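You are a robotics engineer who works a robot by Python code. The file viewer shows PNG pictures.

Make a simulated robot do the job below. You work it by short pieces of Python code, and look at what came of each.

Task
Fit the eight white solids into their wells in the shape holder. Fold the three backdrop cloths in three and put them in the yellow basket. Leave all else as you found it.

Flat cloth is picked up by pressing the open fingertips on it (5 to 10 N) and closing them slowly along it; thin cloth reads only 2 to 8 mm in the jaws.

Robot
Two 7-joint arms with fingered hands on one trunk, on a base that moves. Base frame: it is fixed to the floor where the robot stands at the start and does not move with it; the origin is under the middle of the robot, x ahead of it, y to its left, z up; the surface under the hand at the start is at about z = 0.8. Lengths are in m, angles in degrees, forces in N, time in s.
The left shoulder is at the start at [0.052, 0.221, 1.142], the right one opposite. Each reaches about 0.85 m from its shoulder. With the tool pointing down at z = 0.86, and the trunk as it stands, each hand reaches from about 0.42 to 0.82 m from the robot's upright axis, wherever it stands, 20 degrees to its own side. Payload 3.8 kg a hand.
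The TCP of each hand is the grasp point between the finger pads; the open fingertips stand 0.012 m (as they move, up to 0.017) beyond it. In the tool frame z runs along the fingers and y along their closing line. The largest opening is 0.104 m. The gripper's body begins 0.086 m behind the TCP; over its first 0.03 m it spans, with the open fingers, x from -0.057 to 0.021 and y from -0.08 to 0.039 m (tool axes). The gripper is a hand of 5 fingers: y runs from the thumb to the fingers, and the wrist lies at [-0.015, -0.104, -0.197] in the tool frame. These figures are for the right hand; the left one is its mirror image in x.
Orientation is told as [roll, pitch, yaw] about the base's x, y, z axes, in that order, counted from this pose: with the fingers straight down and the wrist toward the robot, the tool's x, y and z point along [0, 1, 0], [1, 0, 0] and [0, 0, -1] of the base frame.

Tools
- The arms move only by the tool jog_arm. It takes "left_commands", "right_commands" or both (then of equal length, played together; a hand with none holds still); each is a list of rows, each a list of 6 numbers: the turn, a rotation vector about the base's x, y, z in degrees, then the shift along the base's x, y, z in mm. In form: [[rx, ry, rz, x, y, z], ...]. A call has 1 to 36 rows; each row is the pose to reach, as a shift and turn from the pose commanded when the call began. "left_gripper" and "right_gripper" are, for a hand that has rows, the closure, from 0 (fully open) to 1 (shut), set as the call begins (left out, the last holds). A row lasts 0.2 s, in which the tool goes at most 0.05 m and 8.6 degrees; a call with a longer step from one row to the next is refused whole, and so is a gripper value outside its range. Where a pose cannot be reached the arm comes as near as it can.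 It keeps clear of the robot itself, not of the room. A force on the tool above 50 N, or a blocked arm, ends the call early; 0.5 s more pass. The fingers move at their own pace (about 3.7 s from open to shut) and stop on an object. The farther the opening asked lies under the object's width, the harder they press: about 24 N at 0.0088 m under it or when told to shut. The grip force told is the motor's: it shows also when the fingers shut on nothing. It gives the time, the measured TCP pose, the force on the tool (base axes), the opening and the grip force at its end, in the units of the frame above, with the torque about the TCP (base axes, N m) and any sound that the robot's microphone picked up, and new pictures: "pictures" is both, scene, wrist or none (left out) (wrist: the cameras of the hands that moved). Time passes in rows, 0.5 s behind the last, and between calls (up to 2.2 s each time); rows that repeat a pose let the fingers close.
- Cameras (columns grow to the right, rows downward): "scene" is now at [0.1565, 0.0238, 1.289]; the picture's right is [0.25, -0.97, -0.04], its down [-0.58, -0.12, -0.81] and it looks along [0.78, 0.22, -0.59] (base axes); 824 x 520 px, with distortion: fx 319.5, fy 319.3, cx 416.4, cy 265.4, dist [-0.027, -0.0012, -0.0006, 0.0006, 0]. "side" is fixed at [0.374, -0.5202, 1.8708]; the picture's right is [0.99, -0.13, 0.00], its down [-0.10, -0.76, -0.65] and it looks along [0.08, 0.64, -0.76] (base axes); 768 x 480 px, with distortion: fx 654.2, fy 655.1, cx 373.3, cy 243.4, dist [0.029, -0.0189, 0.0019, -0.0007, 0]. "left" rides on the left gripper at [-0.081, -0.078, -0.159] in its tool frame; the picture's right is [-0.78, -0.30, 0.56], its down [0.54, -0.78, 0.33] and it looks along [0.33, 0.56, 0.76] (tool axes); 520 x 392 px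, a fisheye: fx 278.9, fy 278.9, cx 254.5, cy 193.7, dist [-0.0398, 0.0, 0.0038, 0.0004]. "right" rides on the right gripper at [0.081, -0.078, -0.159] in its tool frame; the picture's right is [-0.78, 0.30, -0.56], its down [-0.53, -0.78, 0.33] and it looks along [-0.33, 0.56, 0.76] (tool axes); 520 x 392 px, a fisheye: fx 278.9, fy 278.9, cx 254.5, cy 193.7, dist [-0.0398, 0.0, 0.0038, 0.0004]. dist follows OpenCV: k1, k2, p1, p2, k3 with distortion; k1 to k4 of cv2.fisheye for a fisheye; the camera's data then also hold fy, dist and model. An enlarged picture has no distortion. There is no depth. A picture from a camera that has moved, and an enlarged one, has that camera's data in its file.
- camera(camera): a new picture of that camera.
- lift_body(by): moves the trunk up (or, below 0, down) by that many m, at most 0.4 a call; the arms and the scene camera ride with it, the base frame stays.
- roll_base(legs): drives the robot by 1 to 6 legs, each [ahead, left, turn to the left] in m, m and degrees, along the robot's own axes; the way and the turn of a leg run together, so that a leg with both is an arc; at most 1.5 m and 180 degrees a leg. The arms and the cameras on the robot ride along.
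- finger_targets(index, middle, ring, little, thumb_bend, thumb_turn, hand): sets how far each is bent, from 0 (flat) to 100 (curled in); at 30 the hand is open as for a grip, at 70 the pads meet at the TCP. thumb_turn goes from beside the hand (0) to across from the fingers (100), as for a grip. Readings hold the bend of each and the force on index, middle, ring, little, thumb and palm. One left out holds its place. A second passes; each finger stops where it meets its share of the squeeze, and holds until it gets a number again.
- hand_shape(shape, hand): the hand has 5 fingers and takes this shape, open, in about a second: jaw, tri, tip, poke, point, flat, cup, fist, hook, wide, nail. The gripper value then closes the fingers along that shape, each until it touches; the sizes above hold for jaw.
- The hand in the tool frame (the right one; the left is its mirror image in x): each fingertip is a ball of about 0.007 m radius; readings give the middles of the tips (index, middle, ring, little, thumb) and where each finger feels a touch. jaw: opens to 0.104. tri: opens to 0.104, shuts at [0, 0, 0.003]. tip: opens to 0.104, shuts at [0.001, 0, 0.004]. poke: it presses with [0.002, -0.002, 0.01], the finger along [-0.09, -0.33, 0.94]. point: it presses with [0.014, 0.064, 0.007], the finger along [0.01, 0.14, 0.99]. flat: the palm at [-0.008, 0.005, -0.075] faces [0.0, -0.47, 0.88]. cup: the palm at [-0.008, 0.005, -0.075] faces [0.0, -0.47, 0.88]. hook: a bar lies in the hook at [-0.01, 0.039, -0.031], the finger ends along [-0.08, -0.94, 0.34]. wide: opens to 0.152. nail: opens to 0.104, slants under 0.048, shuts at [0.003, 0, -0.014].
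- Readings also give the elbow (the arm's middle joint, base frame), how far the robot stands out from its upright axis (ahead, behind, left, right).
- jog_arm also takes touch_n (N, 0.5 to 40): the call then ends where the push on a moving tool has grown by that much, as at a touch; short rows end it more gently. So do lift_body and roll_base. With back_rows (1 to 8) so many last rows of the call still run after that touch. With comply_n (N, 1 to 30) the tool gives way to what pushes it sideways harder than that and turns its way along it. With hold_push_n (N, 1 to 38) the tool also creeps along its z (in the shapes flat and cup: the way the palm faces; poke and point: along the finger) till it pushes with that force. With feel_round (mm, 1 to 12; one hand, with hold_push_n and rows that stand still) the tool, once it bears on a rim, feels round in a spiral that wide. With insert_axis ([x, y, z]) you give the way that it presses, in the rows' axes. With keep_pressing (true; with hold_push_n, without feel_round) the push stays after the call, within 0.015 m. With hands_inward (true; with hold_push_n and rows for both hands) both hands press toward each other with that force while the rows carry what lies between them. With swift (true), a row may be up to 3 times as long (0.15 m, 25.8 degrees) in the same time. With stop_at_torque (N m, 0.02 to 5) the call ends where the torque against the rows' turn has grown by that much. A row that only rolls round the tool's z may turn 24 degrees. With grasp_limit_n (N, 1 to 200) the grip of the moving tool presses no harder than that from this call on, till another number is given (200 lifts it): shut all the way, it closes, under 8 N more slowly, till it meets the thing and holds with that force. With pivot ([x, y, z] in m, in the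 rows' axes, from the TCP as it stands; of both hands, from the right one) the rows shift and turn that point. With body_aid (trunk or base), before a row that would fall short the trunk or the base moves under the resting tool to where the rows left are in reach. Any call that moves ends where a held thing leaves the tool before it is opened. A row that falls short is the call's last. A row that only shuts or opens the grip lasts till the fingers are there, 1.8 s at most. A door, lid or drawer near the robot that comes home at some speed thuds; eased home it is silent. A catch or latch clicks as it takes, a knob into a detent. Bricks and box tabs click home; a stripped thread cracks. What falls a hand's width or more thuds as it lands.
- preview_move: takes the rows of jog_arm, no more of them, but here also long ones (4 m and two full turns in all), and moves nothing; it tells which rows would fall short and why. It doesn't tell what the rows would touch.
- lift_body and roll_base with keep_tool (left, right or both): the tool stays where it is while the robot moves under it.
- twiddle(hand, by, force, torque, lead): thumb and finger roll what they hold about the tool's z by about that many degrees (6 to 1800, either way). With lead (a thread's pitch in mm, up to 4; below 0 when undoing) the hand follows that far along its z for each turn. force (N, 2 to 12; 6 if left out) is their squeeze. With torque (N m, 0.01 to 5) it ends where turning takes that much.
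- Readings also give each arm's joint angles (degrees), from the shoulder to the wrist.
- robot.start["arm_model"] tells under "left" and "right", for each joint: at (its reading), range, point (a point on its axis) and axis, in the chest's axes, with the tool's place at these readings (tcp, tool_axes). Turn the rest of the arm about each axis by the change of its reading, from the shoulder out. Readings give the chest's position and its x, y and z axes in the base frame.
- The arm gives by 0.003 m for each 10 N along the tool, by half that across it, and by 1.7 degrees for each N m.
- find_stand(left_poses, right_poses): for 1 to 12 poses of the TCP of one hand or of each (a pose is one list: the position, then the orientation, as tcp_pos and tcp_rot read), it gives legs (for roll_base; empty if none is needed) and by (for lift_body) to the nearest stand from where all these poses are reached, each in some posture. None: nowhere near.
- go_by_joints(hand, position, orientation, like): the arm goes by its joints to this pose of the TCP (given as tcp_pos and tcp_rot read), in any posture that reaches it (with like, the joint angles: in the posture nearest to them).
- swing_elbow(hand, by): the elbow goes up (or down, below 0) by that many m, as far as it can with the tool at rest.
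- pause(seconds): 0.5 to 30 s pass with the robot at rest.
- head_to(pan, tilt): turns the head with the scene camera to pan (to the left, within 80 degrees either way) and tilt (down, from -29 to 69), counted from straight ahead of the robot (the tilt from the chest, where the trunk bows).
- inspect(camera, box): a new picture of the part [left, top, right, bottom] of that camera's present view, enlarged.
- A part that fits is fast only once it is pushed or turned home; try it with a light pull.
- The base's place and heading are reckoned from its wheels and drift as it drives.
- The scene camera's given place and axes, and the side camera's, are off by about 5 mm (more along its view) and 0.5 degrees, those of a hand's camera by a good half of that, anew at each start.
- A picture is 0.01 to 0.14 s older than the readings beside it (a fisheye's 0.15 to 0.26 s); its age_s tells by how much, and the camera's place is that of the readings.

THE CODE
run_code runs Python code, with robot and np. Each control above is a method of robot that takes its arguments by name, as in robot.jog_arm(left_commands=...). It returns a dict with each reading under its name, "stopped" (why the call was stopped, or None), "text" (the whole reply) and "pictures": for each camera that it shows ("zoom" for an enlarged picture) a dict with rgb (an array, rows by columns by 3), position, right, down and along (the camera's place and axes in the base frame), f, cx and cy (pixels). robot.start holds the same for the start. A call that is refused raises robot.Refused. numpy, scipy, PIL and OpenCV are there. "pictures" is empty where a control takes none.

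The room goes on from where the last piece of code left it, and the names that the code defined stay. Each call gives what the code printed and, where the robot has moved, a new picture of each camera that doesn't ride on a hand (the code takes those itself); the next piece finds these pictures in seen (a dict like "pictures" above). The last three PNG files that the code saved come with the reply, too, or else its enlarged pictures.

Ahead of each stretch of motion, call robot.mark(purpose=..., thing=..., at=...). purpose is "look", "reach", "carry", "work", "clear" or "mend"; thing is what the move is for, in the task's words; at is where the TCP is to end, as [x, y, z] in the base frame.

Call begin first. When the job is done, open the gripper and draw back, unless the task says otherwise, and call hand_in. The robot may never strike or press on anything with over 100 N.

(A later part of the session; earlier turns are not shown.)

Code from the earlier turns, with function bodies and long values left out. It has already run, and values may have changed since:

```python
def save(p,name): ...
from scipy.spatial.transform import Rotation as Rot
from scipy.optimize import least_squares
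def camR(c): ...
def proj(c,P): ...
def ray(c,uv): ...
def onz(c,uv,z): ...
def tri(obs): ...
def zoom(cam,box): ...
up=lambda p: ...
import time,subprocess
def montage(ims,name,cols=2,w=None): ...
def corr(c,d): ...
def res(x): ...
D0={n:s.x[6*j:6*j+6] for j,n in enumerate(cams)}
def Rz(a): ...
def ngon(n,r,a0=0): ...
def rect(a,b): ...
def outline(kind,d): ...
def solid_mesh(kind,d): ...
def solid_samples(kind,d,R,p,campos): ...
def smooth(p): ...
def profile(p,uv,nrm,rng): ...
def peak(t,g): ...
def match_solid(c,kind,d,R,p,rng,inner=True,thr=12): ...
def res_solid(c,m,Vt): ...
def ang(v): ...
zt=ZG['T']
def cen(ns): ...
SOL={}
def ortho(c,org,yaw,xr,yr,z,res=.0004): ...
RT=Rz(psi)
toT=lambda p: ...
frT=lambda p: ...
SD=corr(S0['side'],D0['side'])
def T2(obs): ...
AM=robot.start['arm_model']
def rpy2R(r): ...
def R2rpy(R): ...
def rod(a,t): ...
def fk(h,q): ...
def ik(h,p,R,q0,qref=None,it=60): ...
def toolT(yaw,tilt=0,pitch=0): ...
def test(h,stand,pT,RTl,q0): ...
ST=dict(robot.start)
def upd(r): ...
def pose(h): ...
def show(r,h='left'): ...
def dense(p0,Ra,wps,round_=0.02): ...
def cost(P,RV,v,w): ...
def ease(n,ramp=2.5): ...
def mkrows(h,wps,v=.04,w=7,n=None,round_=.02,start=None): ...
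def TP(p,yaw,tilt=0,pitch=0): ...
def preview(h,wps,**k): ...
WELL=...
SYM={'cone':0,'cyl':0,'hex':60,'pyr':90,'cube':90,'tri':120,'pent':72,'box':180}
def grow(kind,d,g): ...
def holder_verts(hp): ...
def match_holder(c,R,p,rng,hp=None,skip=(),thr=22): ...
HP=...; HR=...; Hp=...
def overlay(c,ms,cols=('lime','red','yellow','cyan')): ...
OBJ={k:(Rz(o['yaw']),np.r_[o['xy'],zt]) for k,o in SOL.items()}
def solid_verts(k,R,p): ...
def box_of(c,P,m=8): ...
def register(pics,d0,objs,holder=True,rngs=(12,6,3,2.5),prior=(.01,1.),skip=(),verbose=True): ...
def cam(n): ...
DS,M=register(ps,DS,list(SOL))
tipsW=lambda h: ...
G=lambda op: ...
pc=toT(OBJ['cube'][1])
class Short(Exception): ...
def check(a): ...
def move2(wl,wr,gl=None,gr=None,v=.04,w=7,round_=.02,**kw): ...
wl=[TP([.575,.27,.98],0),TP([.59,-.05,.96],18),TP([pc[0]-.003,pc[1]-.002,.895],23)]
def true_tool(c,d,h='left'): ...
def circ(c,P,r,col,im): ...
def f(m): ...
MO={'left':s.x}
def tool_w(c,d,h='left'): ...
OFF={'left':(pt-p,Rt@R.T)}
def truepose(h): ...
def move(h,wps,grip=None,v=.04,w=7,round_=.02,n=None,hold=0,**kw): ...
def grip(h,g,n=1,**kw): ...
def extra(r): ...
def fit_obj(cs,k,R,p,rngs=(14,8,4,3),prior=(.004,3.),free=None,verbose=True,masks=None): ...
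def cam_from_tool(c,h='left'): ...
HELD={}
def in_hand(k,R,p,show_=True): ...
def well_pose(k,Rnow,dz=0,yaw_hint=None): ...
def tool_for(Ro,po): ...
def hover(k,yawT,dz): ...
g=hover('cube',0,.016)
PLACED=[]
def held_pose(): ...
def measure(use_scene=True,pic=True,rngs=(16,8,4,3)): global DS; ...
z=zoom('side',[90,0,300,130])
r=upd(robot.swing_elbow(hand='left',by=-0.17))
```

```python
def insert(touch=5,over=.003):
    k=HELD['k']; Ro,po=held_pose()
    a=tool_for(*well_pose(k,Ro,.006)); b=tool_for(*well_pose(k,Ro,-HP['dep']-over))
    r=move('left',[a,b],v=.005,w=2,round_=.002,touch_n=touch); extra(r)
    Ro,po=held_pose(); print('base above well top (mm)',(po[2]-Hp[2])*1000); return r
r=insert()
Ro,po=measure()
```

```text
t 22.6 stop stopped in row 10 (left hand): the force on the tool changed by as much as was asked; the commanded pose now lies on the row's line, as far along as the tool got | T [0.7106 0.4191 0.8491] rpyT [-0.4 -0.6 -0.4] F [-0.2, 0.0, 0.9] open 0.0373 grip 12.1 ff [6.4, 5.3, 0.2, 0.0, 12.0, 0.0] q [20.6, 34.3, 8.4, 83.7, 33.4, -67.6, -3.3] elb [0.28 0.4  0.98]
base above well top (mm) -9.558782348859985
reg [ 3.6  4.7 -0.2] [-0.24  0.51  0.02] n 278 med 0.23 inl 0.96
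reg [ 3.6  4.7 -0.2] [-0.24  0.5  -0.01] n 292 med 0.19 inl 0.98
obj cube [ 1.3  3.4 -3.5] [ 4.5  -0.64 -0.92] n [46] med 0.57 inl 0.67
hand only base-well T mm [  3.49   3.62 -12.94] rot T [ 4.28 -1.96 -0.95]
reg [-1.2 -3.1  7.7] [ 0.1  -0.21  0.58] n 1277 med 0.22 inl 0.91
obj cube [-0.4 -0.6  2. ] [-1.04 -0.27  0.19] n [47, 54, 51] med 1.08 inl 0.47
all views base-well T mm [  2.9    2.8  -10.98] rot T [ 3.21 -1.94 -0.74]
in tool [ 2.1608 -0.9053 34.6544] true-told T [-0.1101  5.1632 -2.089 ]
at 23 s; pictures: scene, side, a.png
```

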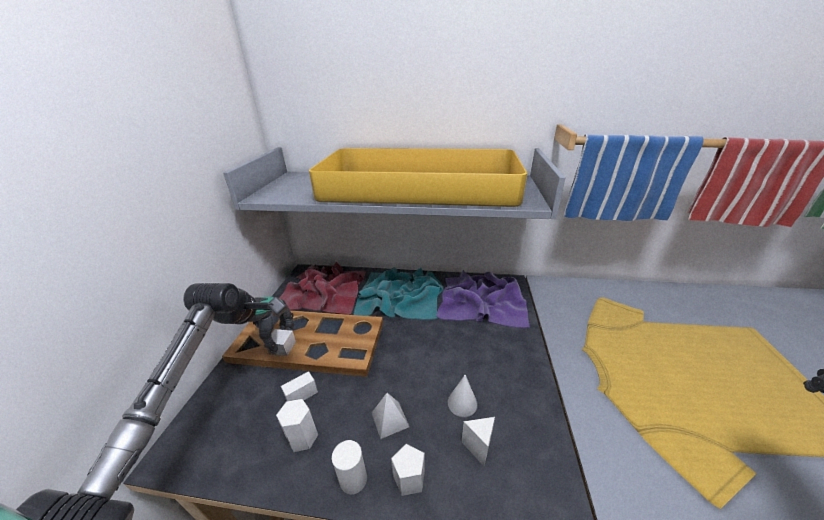

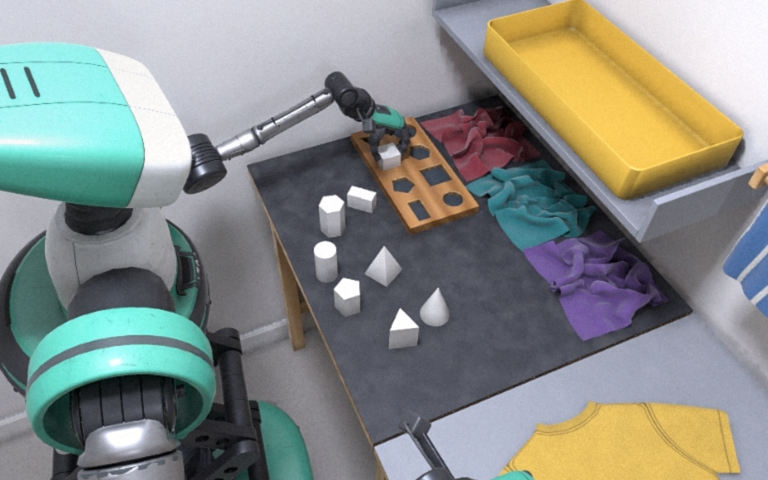

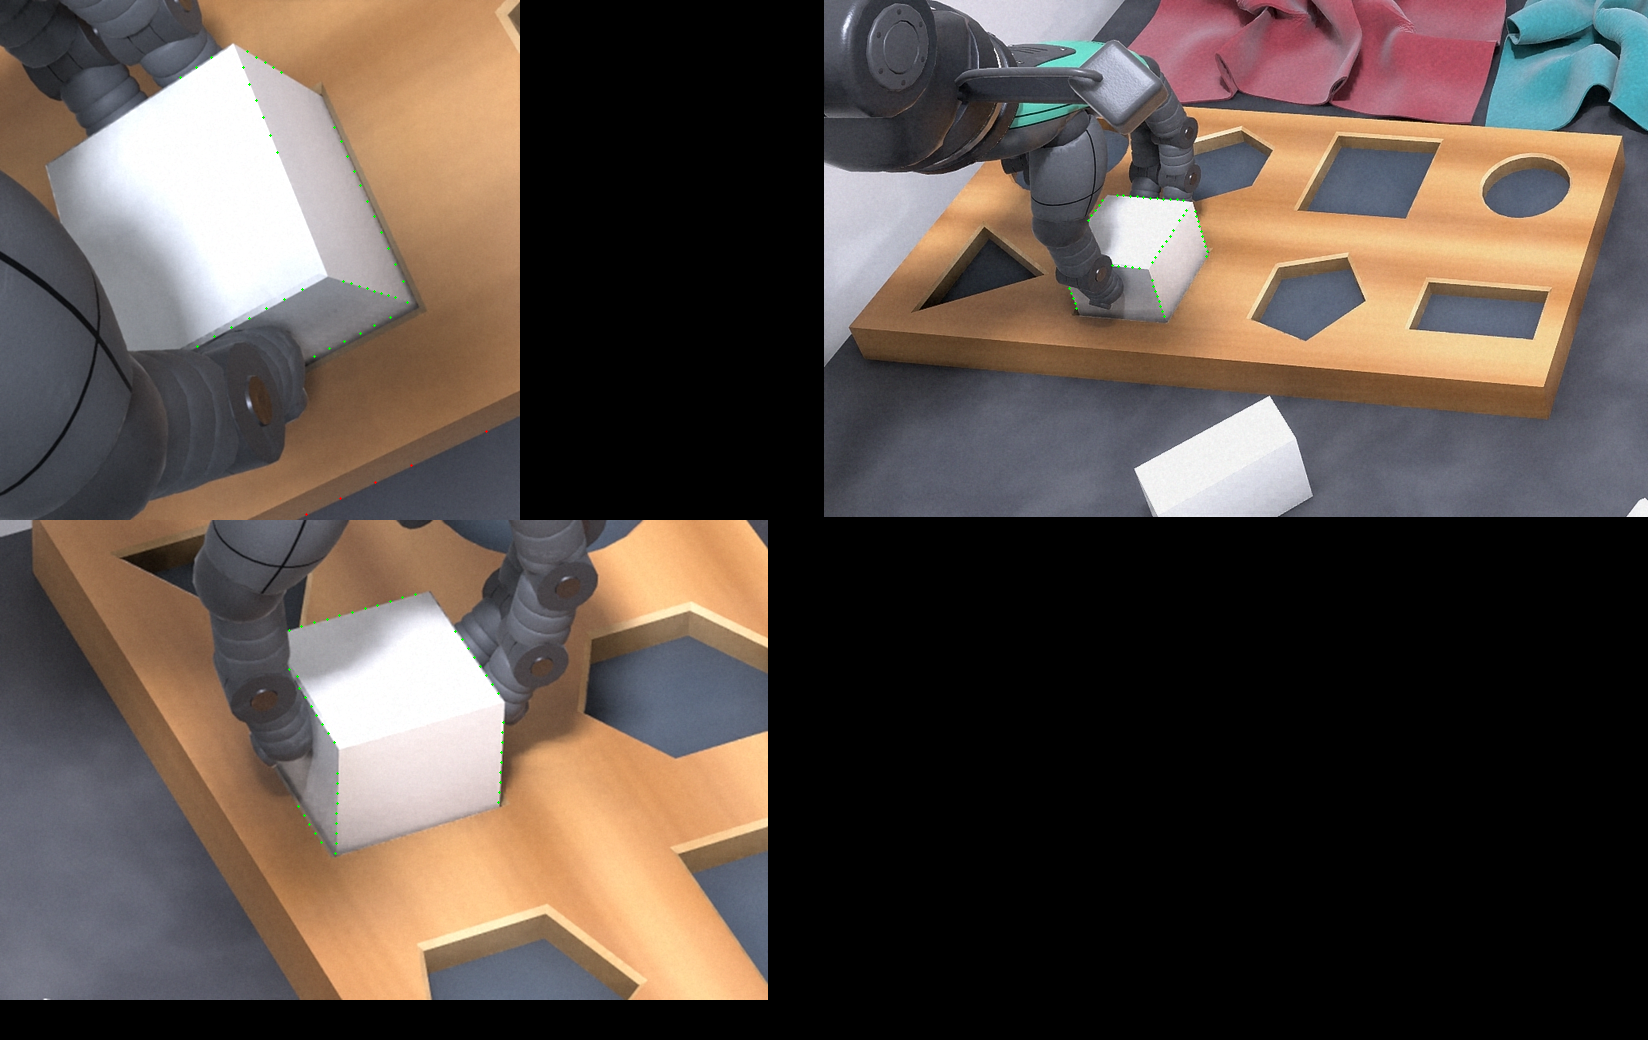

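```python
def chest(): return np.array(ST['chest axes']).T, np.array(ST['chest position'])
def sim(h,q0,wps,start=None,kl=0.,pw=5,round_=.02,Wt=np.ones(7),step=12):
    Rc,pc_=chest(); q=np.array(q0,float); lim=np.array(AM[h]['range'])
    pp,RR,_,_=fk(h,q); p0,Ra=Rc@pp+pc_,Rc@RR
    P,RV=dense(p0,Ra,wps,round_); out=[]
    for i in list(range(step,len(P),step))+[len(P)-1]:
        p=Rc.T@(P[i]-pc_); R=Rc.T@Rot.from_rotvec(RV[i]).as_matrix()@Ra
        for it in range(2):
            pp,RR,pts,axs=fk(h,q); e=np.r_[p-pp,Rot.from_matrix(R@RR.T).as_rotvec()]
            J=np.r_[np.cross(axs,pp-pts).T,axs.T]; Ji=Wt[:,None]*J.T@np.linalg.inv(J@(Wt[:,None]*J.T)+1e-6*np.eye(6))
            z=(q-lim.mean(1))/(lim[:,1]-lim[:,0])*2
            q=q+np.degrees(Ji@e)+(np.eye(7)-Ji@J)@(-kl*np.sign(z)*np.abs(z)**pw)
        out.append((q.copy(),toT(Rc@fk(h,q)[2][3]+pc_)))
    return out
cases=[([-12.7,39.1,37.9,143.9,50.9,-97.2,16.0],wl,[55.9,-5.6,-64.9,77.1,6.1,-106.2,88.3]),
([55.9,-5.6,-64.9,77.1,6.1,-106.2,88.3],[TP([.5889,-.1207,.8387],22.6)],[59.2,-3.8,-76.4,71.4,15.0,-97.8,97.8]),
([59.2,-3.8,-76.4,71.4,15.0,-97.8,97.8],[TP([.594,-.12,.889],23),TP([.686,-.075,.924],16),TP([.706,.295,.92],2),TP([.7042,.4182,.898],0),TP([.7042,.4182,.878],0)],[55.0,75.5,-64.0,88.4,63.6,-42.5,28.7])]
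for kl,pw in ((0,1),(1,1),(3,3),(6,5),(20,9)):
    print(kl,pw)
    for q0,w_,q1 in cases:
        o=sim('left',q0,w_,kl=kl,pw=pw); print('   ',o[-1][0].round(0),np.array(q1).round(0),o[-1][1].round(2))
```

```text
0 1
    [  48.  -10.  -55.   77.   -8. -106.   80.] [  56.   -6.  -65.   77.    6. -106.   88.] [0.36 0.15 1.01]
    [ 52.  -6. -68.  71.   4. -99.  91.] [ 59.  -4. -76.  71.  15. -98.  98.] [0.38 0.16 1.02]
    [ 49.  74. -56.  88.  62. -45.  27.] [ 55.  76. -64.  88.  64. -42.  29.] [0.29 0.51 1.14]
1 1
    [  48.  -10.  -55.   77.   -8. -106.   80.] [  56.   -6.  -65.   77.    6. -106.   88.] [0.36 0.15 1.01]
    [ 51.  -7. -66.  71.   2. -99.  90.] [ 59.  -4. -76.  71.  15. -98.  98.] [0.37 0.16 1.02]
    [ 31.  68. -31.  88.  57. -52.  22.] [ 55.  76. -64.  88.  64. -42.  29.] [0.28 0.5  1.1 ]
3 3
    [  56.   -6.  -65.   77.    7. -106.   89.] [  56.   -6.  -65.   77.    6. -106.   88.] [0.39 0.17 1.04]
    [ 53.  -6. -68.  71.   4. -99.  91.] [ 59.  -4. -76.  71.  15. -98.  98.] [0.38 0.16 1.02]
    [ 49.  74. -56.  88.  62. -45.  27.] [ 55.  76. -64.  88.  64. -42.  29.] [0.29 0.51 1.14]
6 5
    [  67.   -2.  -78.   77.   23. -103.   99.] [  56.   -6.  -65.   77.    6. -106.   88.] [0.42 0.18 1.08]
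    [ 54.  -6. -69.  71.   6. -99.  92.] [ 59.  -4. -76.  71.  15. -98.  98.] [0.38 0.16 1.02]
    [ 59.  75. -69.  88.  64. -42.  29.] [ 55.  76. -64.  88.  64. -42.  29.] [0.29 0.51 1.16]
20 9
    [  87.   -2. -101.   77.   51.  -92.  114.] [  56.   -6.  -65.   77.    6. -106.   88.] [0.45 0.17 1.16]
    [ 55.  -5. -71.  71.   9. -99.  94.] [ 59.  -4. -76.  71.  15. -98.  98.] [0.38 0.17 1.03]
    [ 70.  76. -81.  88.  66. -40.  31.] [ 55.  76. -64.  88.  64. -42.  29.] [0.29 0.51 1.17]
at 23 s; pictures: none, as the robot has not moved
```

```python
def simrep(q,wps,tag='',h='left'):
    o=sim(h,q,wps,kl=3,pw=3); E=np.array([e for _,e in o]); Q=np.array([q_ for q_,_ in o])
    print('%-10s'%tag,'q',Q[-1].round(0),'elbow end',E[-1].round(2),'max y %.2f'%E[:,1].max(),'min z %.2f'%E[:,2].min(),'q4 %.0f..%.0f'%(Q[:,3].min(),Q[:,3].max()),'q6 min %.0f'%Q[:,5].min(),'q2 min %.0f'%Q[:,1].min()); return Q[-1]
def wT(k): return toT(well_pose(k,np.eye(3))[1])
def oT(k): return toT(OBJ[k][1])
q=ST['left_joint angles']; cur=toT(pose('left')[0]); cy=0; ct=0
for k,y0,y1,h_,tl in [('pyr',30.3,0,.038,0),('hex',18.3,30,.066,0),('box',45.4,0,.029,0),('cyl',-35,5,.066,0),('pent',-56,-18,.046,0),('cone',-5,15,.04,15),('tri',-45.5,30,.05,15)]:
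    a=oT(k); b=wT(k)
    q=simrep(q,[TP([cur[0],cur[1],.93],cy,ct),TP([a[0],a[1],.93],y0,tl),TP([a[0],a[1],zt+h_],y0,tl)],k+' pick')
    q=simrep(q,[TP([a[0],a[1],.93],y0,tl),TP([b[0],b[1],.94],y1,tl),TP([b[0],b[1],.813+h_],y1,tl)],k+' put'); cur=b; cy=y1; ct=tl
```

```text
pyr pick   q [  17.   22.  -33.  116.  -10. -101.   69.] elbow end [0.26 0.34 0.94] max y 0.42 min z 0.94 q4 85..123 q6 min -113 q2 min 22
pyr put    q [ 43.  35. -20.  66.  34. -61.  10.] elbow end [0.36 0.39 1.03] max y 0.40 min z 0.94 q4 66..122 q6 min -113 q2 min 20
hex pick   q [-16.  62.  -3. 136.  20. -79.  70.] elbow end [0.18 0.51 1.07] max y 0.51 min z 1.03 q4 67..140 q6 min -85 q2 min 36
hex put    q [ 50.  44. -31.  64.  27. -67.  44.] elbow end [0.37 0.42 1.07] max y 0.52 min z 1.07 q4 64..140 q6 min -85 q2 min 44
box pick   q [ 22.  60. -36. 112.  21. -88.  92.] elbow end [0.27 0.48 1.06] max y 0.49 min z 1.06 q4 65..118 q6 min -97 q2 min 44
box put    q [ 40.  52. -45.  94.  35. -61.  44.] elbow end [0.33 0.45 1.06] max y 0.49 min z 1.06 q4 94..119 q6 min -97 q2 min 52
cyl pick   q [ 22.  85. -49. 142.  34. -45.  46.] elbow end [0.24 0.53 1.17] max y 0.54 min z 1.06 q4 95..146 q6 min -70 q2 min 53
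cyl put    q [ 56.  40. -49.  72.  37. -63.  38.] elbow end [0.38 0.4  1.07] max y 0.54 min z 1.07 q4 72..146 q6 min -71 q2 min 40
pent pick  q [ 34.  63. -59. 131.  45. -51.  17.] elbow end [0.29 0.49 1.08] max y 0.49 min z 1.08 q4 73..137 q6 min -69 q2 min 41
pent put   q [ 42.  65. -46.  87.  66. -47.   8.] elbow end [0.3  0.49 1.1 ] max y 0.52 min z 1.08 q4 87..137 q6 min -59 q2 min 64
cone pick  q [ 57.  20. -74.  92.  15. -91.  63.] elbow end [0.4  0.29 1.04] max y 0.50 min z 1.04 q4 89..109 q6 min -99 q2 min 20
cone put   q [ 61.  50. -56.  49.  41. -52.  24.] elbow end [0.38 0.43 1.11] max y 0.47 min z 1.04 q4 49..104 q6 min -100 q2 min 20
tri pick   q [ 53.  32. -76. 115.  20. -74.  37.] elbow end [0.38 0.35 1.04] max y 0.49 min z 1.04 q4 51..122 q6 min -83 q2 min 32
tri put    q [ 51.  65. -56.  78.  36. -67.  53.] elbow end [0.32 0.49 1.12] max y 0.51 min z 1.04 q4 78..126 q6 min -84 q2 min 32
at 23 s; pictures: none, as the robot has not moved
```

```python
def simq(q,wps):
    o=sim('left',q,wps,kl=3,pw=3,step=25); E=np.array([e for _,e in o]); Q=np.array([q_ for q_,_ in o])
    return Q[-1],E[:,1].max(),Q[:,3].max(),Q[:,5].min(),E[:,2].min()
opts=[('pyr',[(30.3,0),(-59.7,0)],.038,0),('hex',[(18.3,30),(-41.7,30),(-41.7,-30),(18.3,-30)],.066,0),('box',[(45.4,0)],.029,0),('cyl',[(a,b) for a in(-60,-35) for b in(-20,10,35)],.066,0),('pent',[(-56,-18),(16,-18),(-56,54),(16,54)],.046,0)]
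beam=[(0,np.array(ST['left_joint angles']),toT(pose('left')[0]),0,[])]
t0=time.time()
for k,oo,h_,tl in opts:
    nb=[]
    for sc_,q,cur,cy,hist in beam:
        for y0,y1 in oo:
            a=oT(k); b=wT(k)
            q1,m1,e1,w1,z1_=simq(q,[TP([cur[0],cur[1],.92],cy),TP([a[0]+.02,a[1],.92],y0,tl),TP([a[0],a[1],zt+h_],y0,tl)])
            q2,m2,e2,w2,z2_=simq(q1,[TP([a[0]+.02,a[1],.92],y0,tl),TP([b[0],b[1],.93],y1,tl),TP([b[0],b[1],.813+h_],y1,tl)])
            nb.append((max(sc_,m1,m2)+.002*max(0,max(e1,e2)-142),q2,b,y1,hist+[(k,y0,y1,round(max(m1,m2),2),round(max(e1,e2)),round(min(w1,w2)))]))
    nb.sort(key=lambda x:x[0]); beam=nb[:4]
    print(k,time.time()-t0)
    for b in beam: print('  ',round(b[0],3),[tuple(map(lambda v: v if isinstance(v,str) else float(v),x)) for x in b[4]])
```

```text
pyr 0.26912403106689453
   0.416 [('pyr', 30.3, 0.0, 0.42, 119.0, -109.0)]
   0.427 [('pyr', -59.7, 0.0, 0.43, 112.0, -81.0)]
hex 0.8122110366821289
   0.455 [('pyr', 30.3, 0.0, 0.42, 119.0, -109.0), ('hex', 18.3, 30.0, 0.45, 137.0, -92.0)]
   0.476 [('pyr', 30.3, 0.0, 0.42, 119.0, -109.0), ('hex', 18.3, -30.0, 0.48, 137.0, -92.0)]
   0.488 [('pyr', 30.3, 0.0, 0.42, 119.0, -109.0), ('hex', -41.7, 30.0, 0.49, 125.0, -76.0)]
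   0.492 [('pyr', 30.3, 0.0, 0.42, 119.0, -109.0), ('hex', -41.7, -30.0, 0.49, 125.0, -75.0)]
box 1.0832033157348633
   0.455 [('pyr', 30.3, 0.0, 0.42, 119.0, -109.0), ('hex', 18.3, 30.0, 0.45, 137.0, -92.0), ('box', 45.4, 0.0, 0.44, 115.0, -101.0)]
   0.476 [('pyr', 30.3, 0.0, 0.42, 119.0, -109.0), ('hex', 18.3, -30.0, 0.48, 137.0, -92.0), ('box', 45.4, 0.0, 0.47, 115.0, -99.0)]
   0.488 [('pyr', 30.3, 0.0, 0.42, 119.0, -109.0), ('hex', -41.7, 30.0, 0.49, 125.0, -76.0), ('box', 45.4, 0.0, 0.45, 115.0, -101.0)]
   0.492 [('pyr', 30.3, 0.0, 0.42, 119.0, -109.0), ('hex', -41.7, -30.0, 0.49, 125.0, -75.0), ('box', 45.4, 0.0, 0.47, 115.0, -99.0)]
cyl 3.0380666255950928
   0.533 [('pyr', 30.3, 0.0, 0.42, 119.0, -109.0), ('hex', 18.3, 30.0, 0.45, 137.0, -92.0), ('box', 45.4, 0.0, 0.44, 115.0, -101.0), ('cyl', -35.0, 10.0, 0.53, 142.0, -76.0)]
   0.533 [('pyr', 30.3, 0.0, 0.42, 119.0, -109.0), ('hex', 18.3, 30.0, 0.45, 137.0, -92.0), ('box', 45.4, 0.0, 0.44, 115.0, -101.0), ('cyl', -35.0, 35.0, 0.53, 142.0, -88.0)]
   0.533 [('pyr', 30.3, 0.0, 0.42, 119.0, -109.0), ('hex', 18.3, 30.0, 0.45, 137.0, -92.0), ('box', 45.4, 0.0, 0.44, 115.0, -101.0), ('cyl', -35.0, -20.0, 0.53, 142.0, -76.0)]
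   0.533 [('pyr', 30.3, 0.0, 0.42, 119.0, -109.0), ('hex', 18.3, 30.0, 0.45, 137.0, -92.0), ('box', 45.4, 0.0, 0.44, 115.0, -101.0), ('cyl', -60.0, -20.0, 0.53, 135.0, -75.0)]
pent 4.935767412185669
   0.533 [('pyr', 30.3, 0.0, 0.42, 119.0, -109.0), ('hex', 18.3, 30.0, 0.45, 137.0, -92.0), ('box', 45.4, 0.0, 0.44, 115.0, -101.0), ('cyl', -35.0, 10.0, 0.53, 142.0, -76.0), ('pent', -56.0, -18.0, 0.51, 133.0, -74.0)]
   0.533 [('pyr', 30.3, 0.0, 0.42, 119.0, -109.0), ('hex', 18.3, 30.0, 0.45, 137.0, -92.0), ('box', 45.4, 0.0, 0.44, 115.0, -101.0), ('cyl', -35.0, 10.0, 0.53, 142.0, -76.0), ('pent', 16.0, -18.0, 0.5, 135.0, -112.0)]
   0.533 [('pyr', 30.3, 0.0, 0.42, 119.0, -109.0), ('hex', 18.3, 30.0, 0.45, 137.0, -92.0), ('box', 45.4, 0.0, 0.44, 115.0, -101.0), ('cyl', -35.0, 10.0, 0.53, 142.0, -76.0), ('pent', -56.0, 54.0, 0.49, 133.0, -99.0)]
   0.533 [('pyr', 30.3, 0.0, 0.42, 119.0, -109.0), ('hex', 18.3, 30.0, 0.45, 137.0, -92.0), ('box', 45.4, 0.0, 0.44, 115.0, -101.0), ('cyl', -35.0, 10.0, 0.53, 142.0, -76.0), ('pent', 16.0, 54.0, 0.43, 134.0, -114.0)]
at 23 s; pictures: none, as the robot has not moved
```

```python
MO['left']=MO['left']+[0,-.0013,0]
_ms=match_solid
def match_solid(c,kind,d,R,p,rng,inner=True,thr=12):
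    m=_ms(c,kind,d,R,p,rng,inner,thr)
    if p[2]<Hp[2]+.001 and np.linalg.norm((p-Hp)[:2]@HR[:2,:2]/[.084,.168],np.inf)<1 and len(m['i']):
        Vt=solid_mesh(kind,d)[0]@R.T+p; z=(Vt[m['i']]+(Vt[m['j']]-Vt[m['i']])*m['s'])[:,2]; ok=z>Hp[2]+.002
        m={k:(v[ok] if k!='alluv' else v) for k,v in m.items()}
    return m
def move(h,wps,grip=None,v=.04,w=7,round_=.02,n=None,hold=0,wait=0,ymax=.485,**kw):
    rows=mkrows(h,wps,v,w,n,round_,start=truepose(h)); rows=[[0]*6]*wait+rows+[rows[-1]]*hold; a={h+'_commands':rows}; check(a)
    if h=='left':
        o=sim(h,ST[h+'_joint angles'],wps,kl=3,pw=3,round_=round_); ey=max(e[1] for _,e in o)
        if ey>ymax: raise Short('elbow y %.3f'%ey)
    if grip is not None: a[h+'_gripper']=float(grip)
    r=upd(robot.jog_arm(**a,**kw)); show(r,h); return r
def placed():
    k=HELD['k']; Rw,pw=well_pose(k,held_pose()[0],-HP['dep']); OBJ[k]=(Rw,pw); PLACED.append(k); HELD.clear()
def up(dz,dxy=(0,0)):
    pt,Rt=truepose('left'); return (pt+frT([dxy[0],dxy[1],dz]),Rt)
def locate(k,near):
    c=cam('left'); d=cam_from_tool(c)
    d,M=register([c],d,near,rngs=(36,20,10,5),skip=PLACED)
    z=zoom('left',box_of(corr(c,d),solid_verts(k,*OBJ[k]),12))
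    d,M=register([c,z],d,near,rngs=(4,3),skip=PLACED); p,R=pose('left'); pt,Rt=tool_w(c,d); OFF['left']=(pt-p,Rt@R.T)
    print('true-told T',toT(pt-p)*1000,k,'in tool',(OBJ[k][1]-pt)@Rt*1000)
    cat=lambda pc_: np.concatenate([m['uv'] for q,m,_ in M if q is pc_]+[np.zeros((0,2))])
    montage([overlay(c,[cat(c)]),overlay(z,[cat(z)])],'a.png')
placed(); a=oT('pyr')
robot.mark(purpose='clear',thing='white cube',at=list(up(.05)[0]))
r=grip('left',G(.060))
robot.mark(purpose='reach',thing='white pyramid',at=list(frT([a[0],a[1],zt+.038])))
r=move('left',[up(.06),TP([.64,.22,.915],22),TP([a[0],a[1],.905],30.3)],round_=.015)
locate('pyr',list(OBJ))
```

```text
t 24.3 stop None | T [0.7109 0.4191 0.8482] rpyT [-0.4 -0.6 -0.4] F [0.0, 0.0, 0.0] open 0.061 grip 0.1 ff [0.0, 0.0, 0.1, 0.1, 0.0, 0.0] q [20.6, 34.2, 8.4, 83.7, 33.4, -67.6, -3.3] elb [0.28 0.4  0.98]
t 27.2 stop None | T [0.5722 0.1397 0.9073] rpyT [-0.1 -0.3 30.4] F [0.2, -0.5, 0.0] open 0.061 grip 0.2 ff [0.0, 0.0, 0.0, 0.0, 0.0, 0.0] q [17.8, 11.3, -25.5, 121.2, -18.4, -109.7, 54.9] elb [0.26 0.28 0.93]
reg [ 5.   6.7 -4.1] [0.16 0.43 0.1 ] n 541 med 0.17 inl 0.97
reg [ 4.5  7.1 -3.7] [0.08 0.33 0.08] n 671 med 0.20 inl 0.94
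true-told T [ 0.2643  5.3105 -4.486 ] pyr in tool [ -0.036   -0.0321 101.2906]
at 27 s; pictures: scene, side, a.png
```

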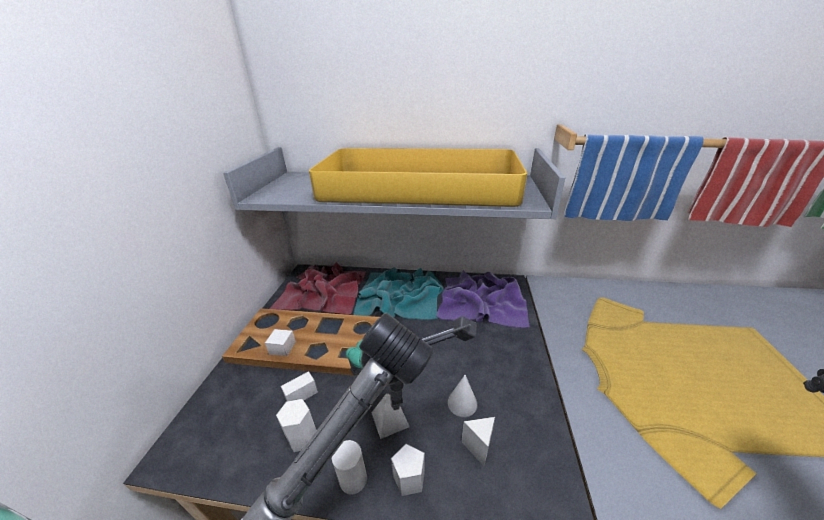

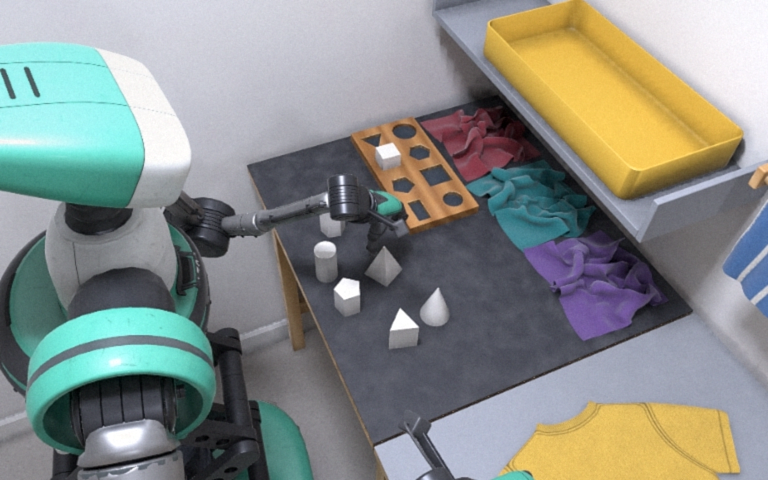

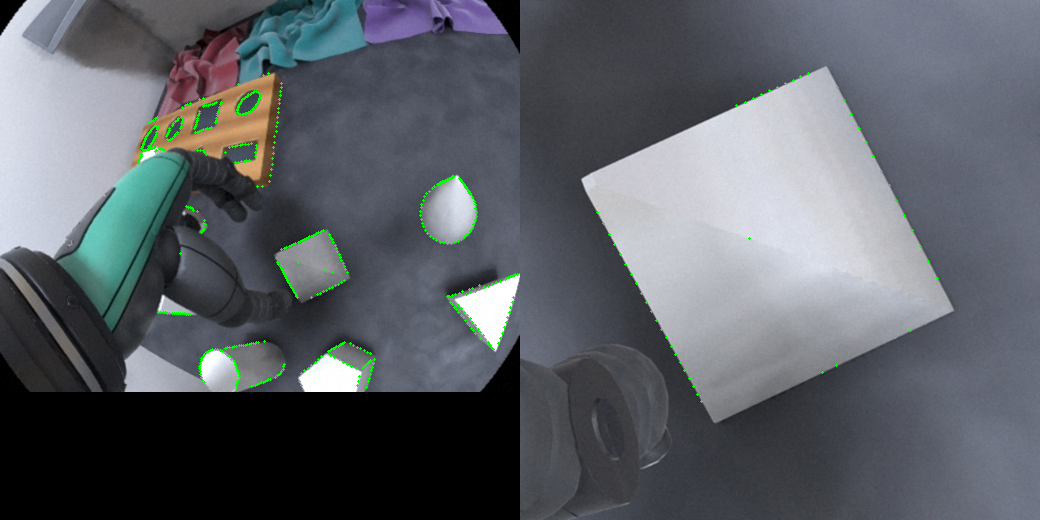

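```python
r=move('left',[TP([a[0],a[1],zt+.037],30.3)],v=.025)
r=grip('left',1,grasp_limit_n=12); extra(r); print(ST['left_fingertips'])
in_hand('pyr',*OBJ['pyr'])
```

```text
t 28.5 stop None | T [0.5718 0.141  0.8429] rpyT [-0.1 -0.2 30.3] F [0.0, 0.2, 0.2] open 0.061 grip 0.1 ff [0.0, 0.0, 0.0, 0.0, 0.0, 0.0] q [11.9, 13.3, -26.6, 116.0, -18.7, -99.7, 60.2] elb [0.24 0.3  0.92]
t 30.6 stop None | T [0.5719 0.141  0.843 ] rpyT [-0.1 -0.2 30.4] F [0.3, -0.1, 1.3] open 0.0258 grip 12.2 ff [5.7, 6.1, 0.0, 0.1, 11.9, 0.0] q [11.9, 13.3, -26.6, 115.9, -18.8, -99.7, 60.3] elb [0.24 0.3  0.92]
[[-0.0094, 0.0181, 0.0041], [0.0073, 0.0179, 0.0045], [0.0246, -0.0074, -0.061], [0.0356, -0.0069, -0.0672], [0.0002, -0.0245, 0.0028]]
obj pyr [-2.2 -2.8  0.4] [0.49 0.05 1.62] n [76] med 0.12 inl 0.96
in tool [-1.1328 -3.575  36.602 ] obj rpy [ 0.4 -0.3 31.9]
at 31 s; pictures: scene, side, a.png
```

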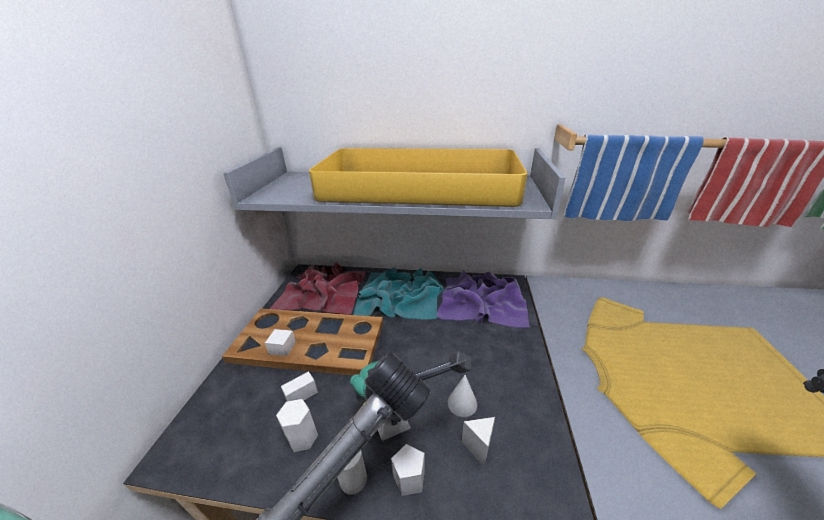

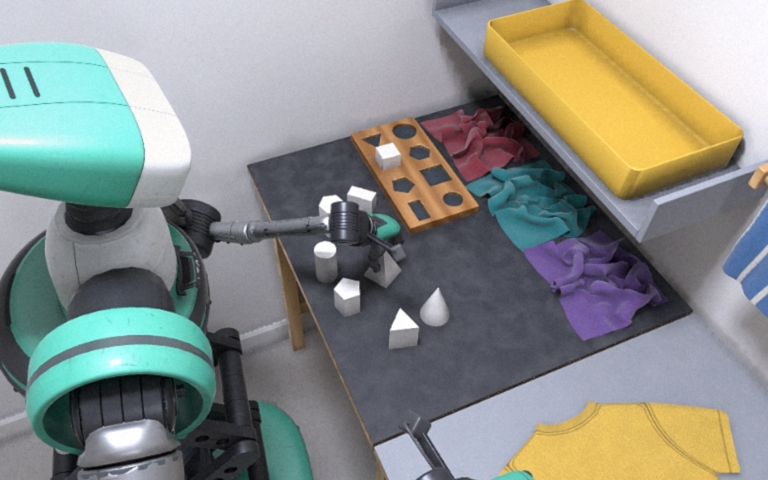

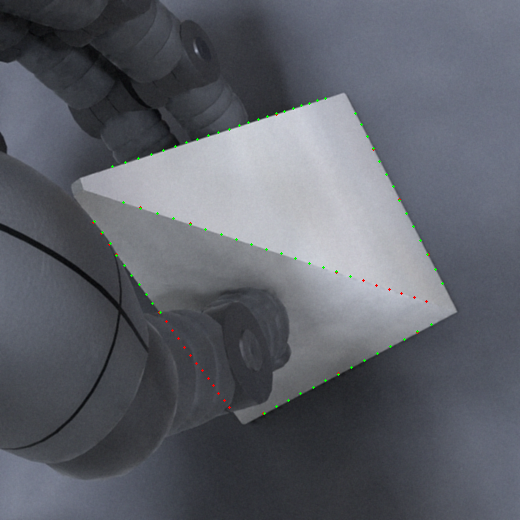

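```python
g=hover('pyr',0,.018); print(toT(g[0]),R2rpy(RT.T@g[1]))
robot.mark(purpose='carry',thing='white pyramid',at=list(g[0]-[0,0,.028]))
r=move('left',[up(.05),(g[0]+frT([-.03,-.027,.018]),g[1]),g],round_=.015,v=.03,hold=1); extra(r)
Ro,po=measure()
```

```text
[0.7947 0.3406 0.8779] [-0.1812  0.2827 -1.3543]
t 34.1 stop None | T [0.7943 0.3353 0.882 ] rpyT [-0.7  0.4 -1.7] F [-0.2, -0.4, -0.5] open 0.0248 grip 11.7 ff [5.5, 5.8, 0.1, 0.0, 11.3, 0.0] q [43.1, 27.4, -6.1, 67.1, 26.2, -68.5, 1.1] elb [0.37 0.36 1.02]
reg [ 3.3  3.9 -2. ] [-0.13  0.48  0.2 ] n 262 med 0.21 inl 0.94
reg [ 3.9  4.5 -1.4] [-0.27  0.6   0.18] n 288 med 0.26 inl 0.94
obj pyr [-0.1 -0.6 -0.2] [-0.24  1.02  0.99] n [76] med 0.11 inl 0.99
hand only base-well T mm [-3.67 -1.02 18.68] rot T [-0.57  1.82  0.84]
reg [-1.5 -2.9  7.3] [ 0.08 -0.25  0.58] n 1270 med 0.26 inl 0.90
obj pyr [-0.2  0.   0.5] [0.44 0.03 0.31] n [75, 80, 82] med 0.44 inl 0.78
all views base-well T mm [-3.77 -0.62 19.22] rot T [-0.15  1.73  1.16]
in tool [-1.3342 -4.6406 36.2369] true-told T [-1.7905  5.2596 -3.3407]
at 34 s; pictures: scene, side, a.png
```

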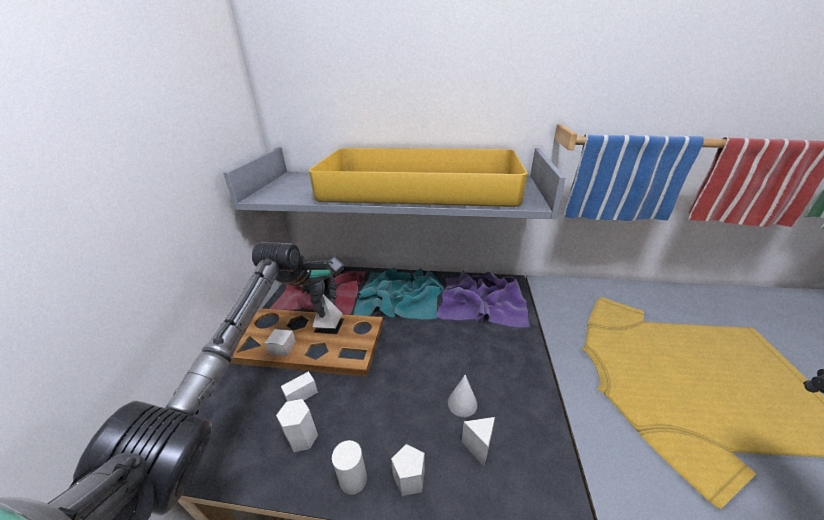

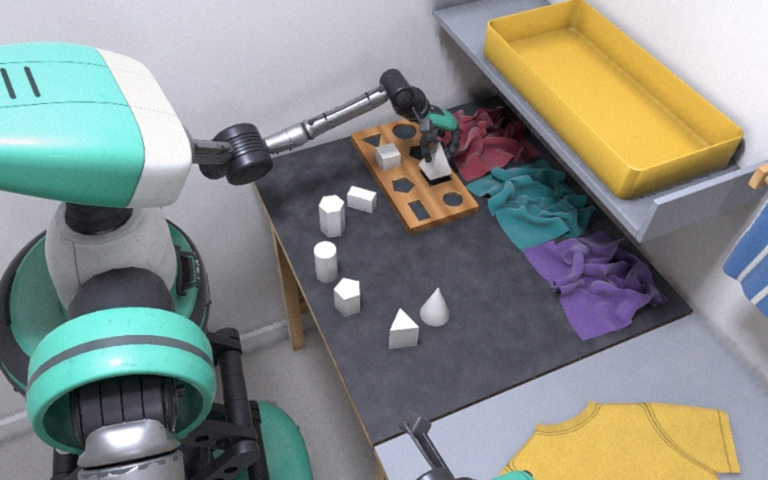

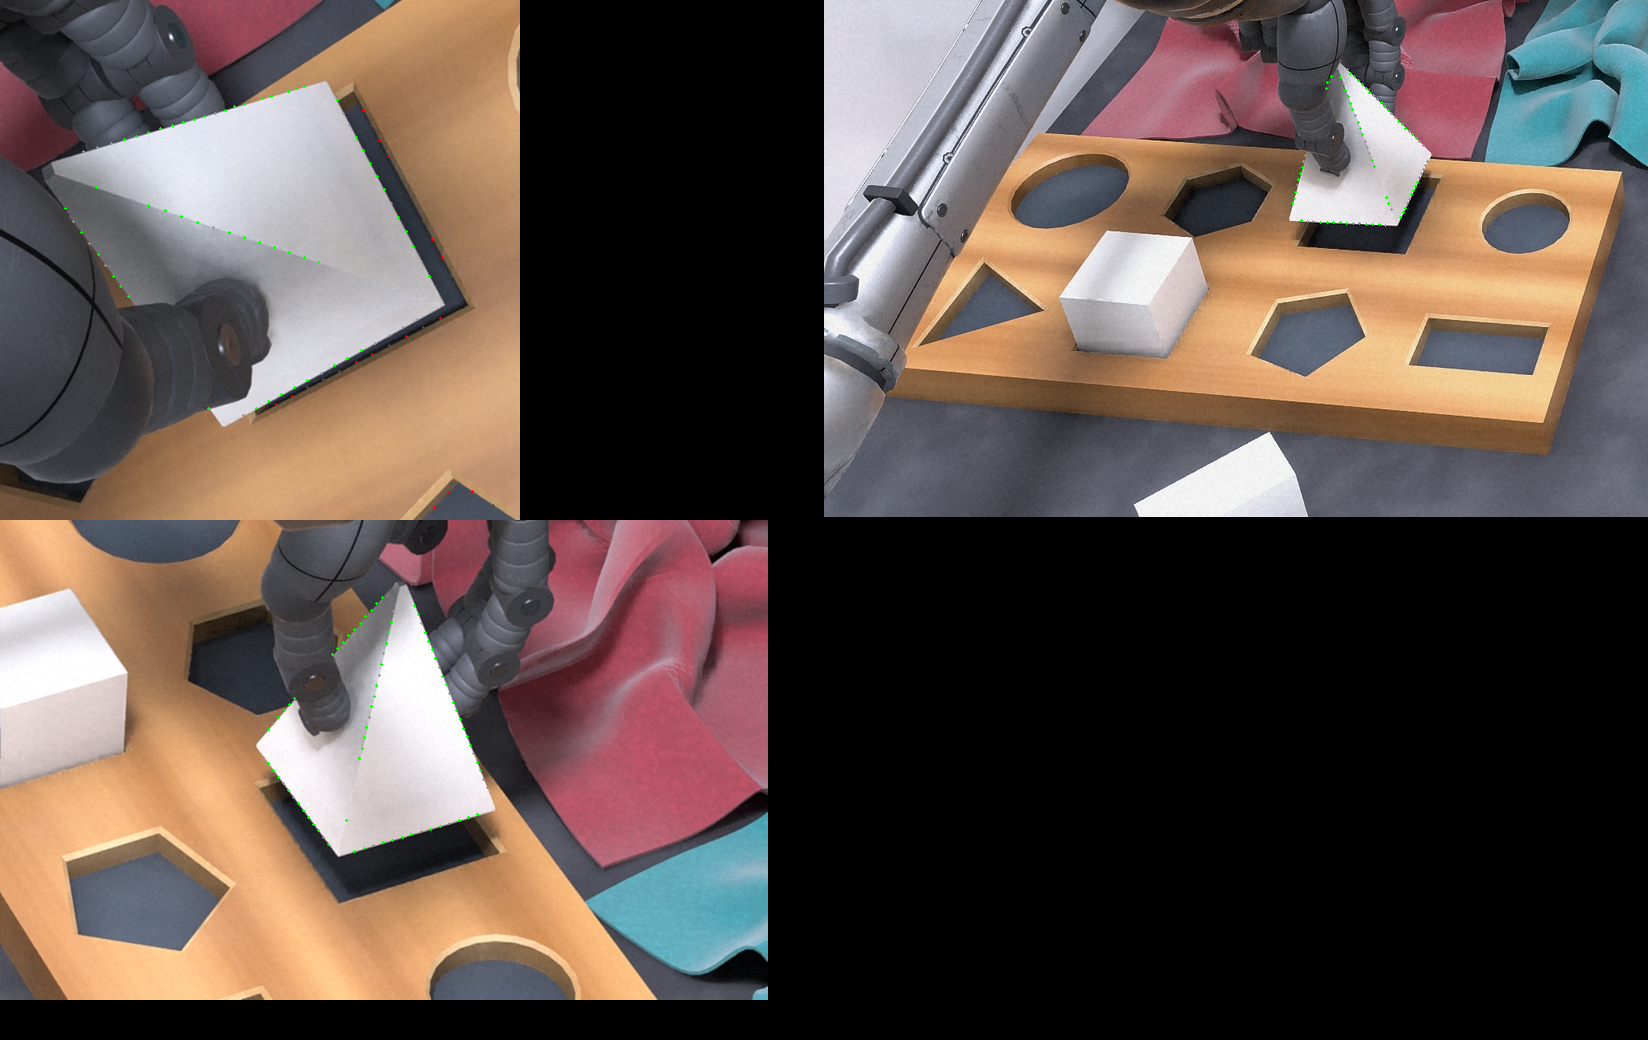

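```python
def look_holder():
    s_=cam('scene'); HV=holder_verts(HP)[0]@HR.T+Hp; HV=np.r_[HV,HV+[0,0,.07]]
    za=zoom('scene',box_of(corr(s_,DS),HV,3)); zb=zoom('side',box_of(SD,HV,3)); montage([za['rgb'],zb['rgb']],'b.png'); return za,zb
r=insert(); _=look_holder()
```

```text
t 36.3 stop stopped in row 8 (left hand): the force on the tool changed by as much as was asked; the commanded pose now lies on the row's line, as far along as the tool got | T [0.797  0.3353 0.8589] rpyT [-0.4 -1.5 -2.8] F [0.1, 0.1, -0.7] open 0.0246 grip 12.0 ff [4.5, 5.1, 0.0, 0.0, 9.6, 0.0] q [41.2, 26.9, -6.0, 65.4, 26.6, -63.3, -0.9] elb [0.36 0.36 1.01]
base above well top (mm) -4.048005176774727
at 36 s; pictures: scene, side, b.png
```

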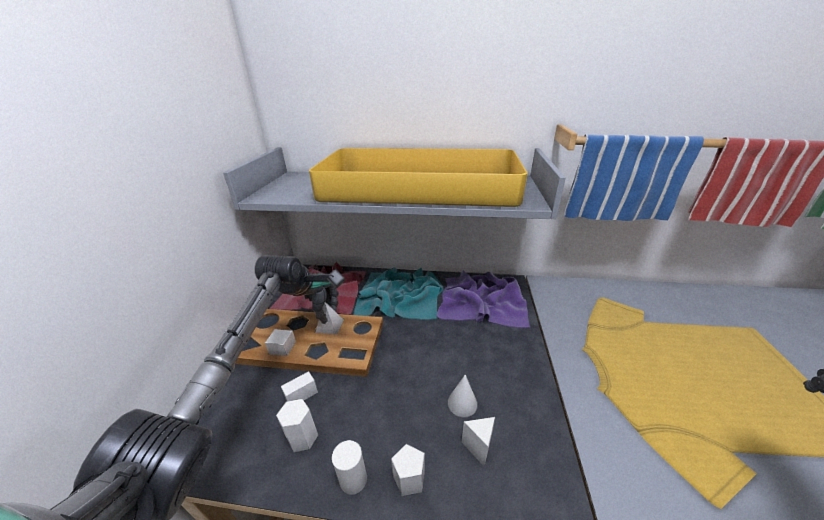

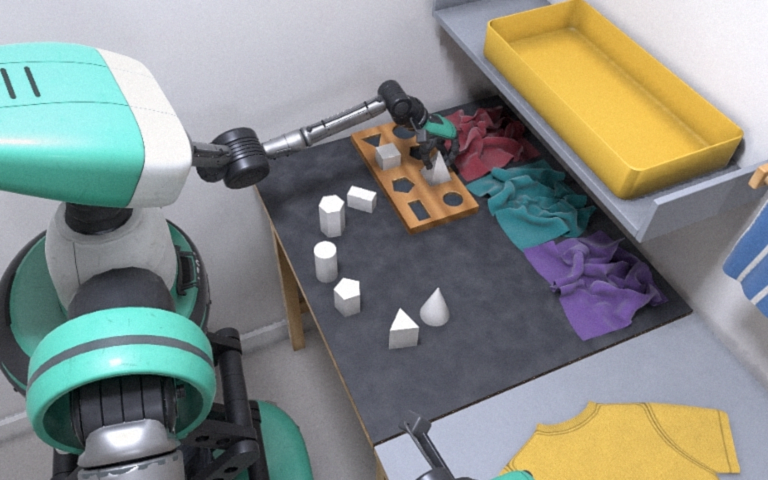

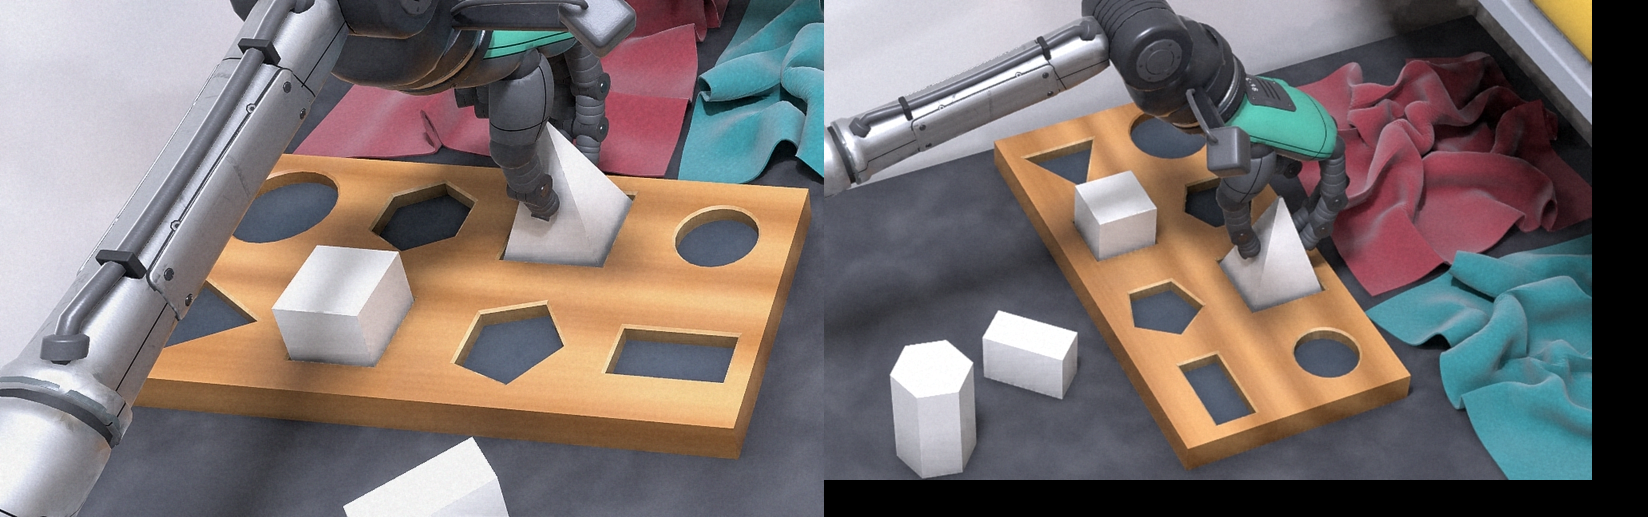

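```python
def press(dz=.009,touch=5):
    r=move('left',[up(-dz)],v=.003,touch_n=touch); Ro,po=held_pose(); print('base above well top (mm)',(po[2]-Hp[2])*1000); return r
r=press()
c=cam('left'); z=zoom('left',box_of(corr(c,cam_from_tool(c)),solid_verts('pyr',*held_pose()),15)); save(z,'a.png'); _=look_holder()
```

```text
t 37.8 stop stopped in row 5 (left hand): the force on the tool changed by as much as was asked; the commanded pose now lies on the row's line, as far along as the tool got | T [0.7971 0.3348 0.8581] rpyT [-0.4 -1.6 -2.8] F [0.0, -0.7, 1.5] open 0.0237 grip 12.2 ff [4.9, 5.6, 0.0, 0.1, 10.5, 0.0] q [41.1, 26.8, -6.0, 65.4, 26.6, -63.1, -0.9] elb [0.36 0.36 1.01]
base above well top (mm) -4.855102921081156
at 38 s; pictures: scene, side, a.png, b.png
```

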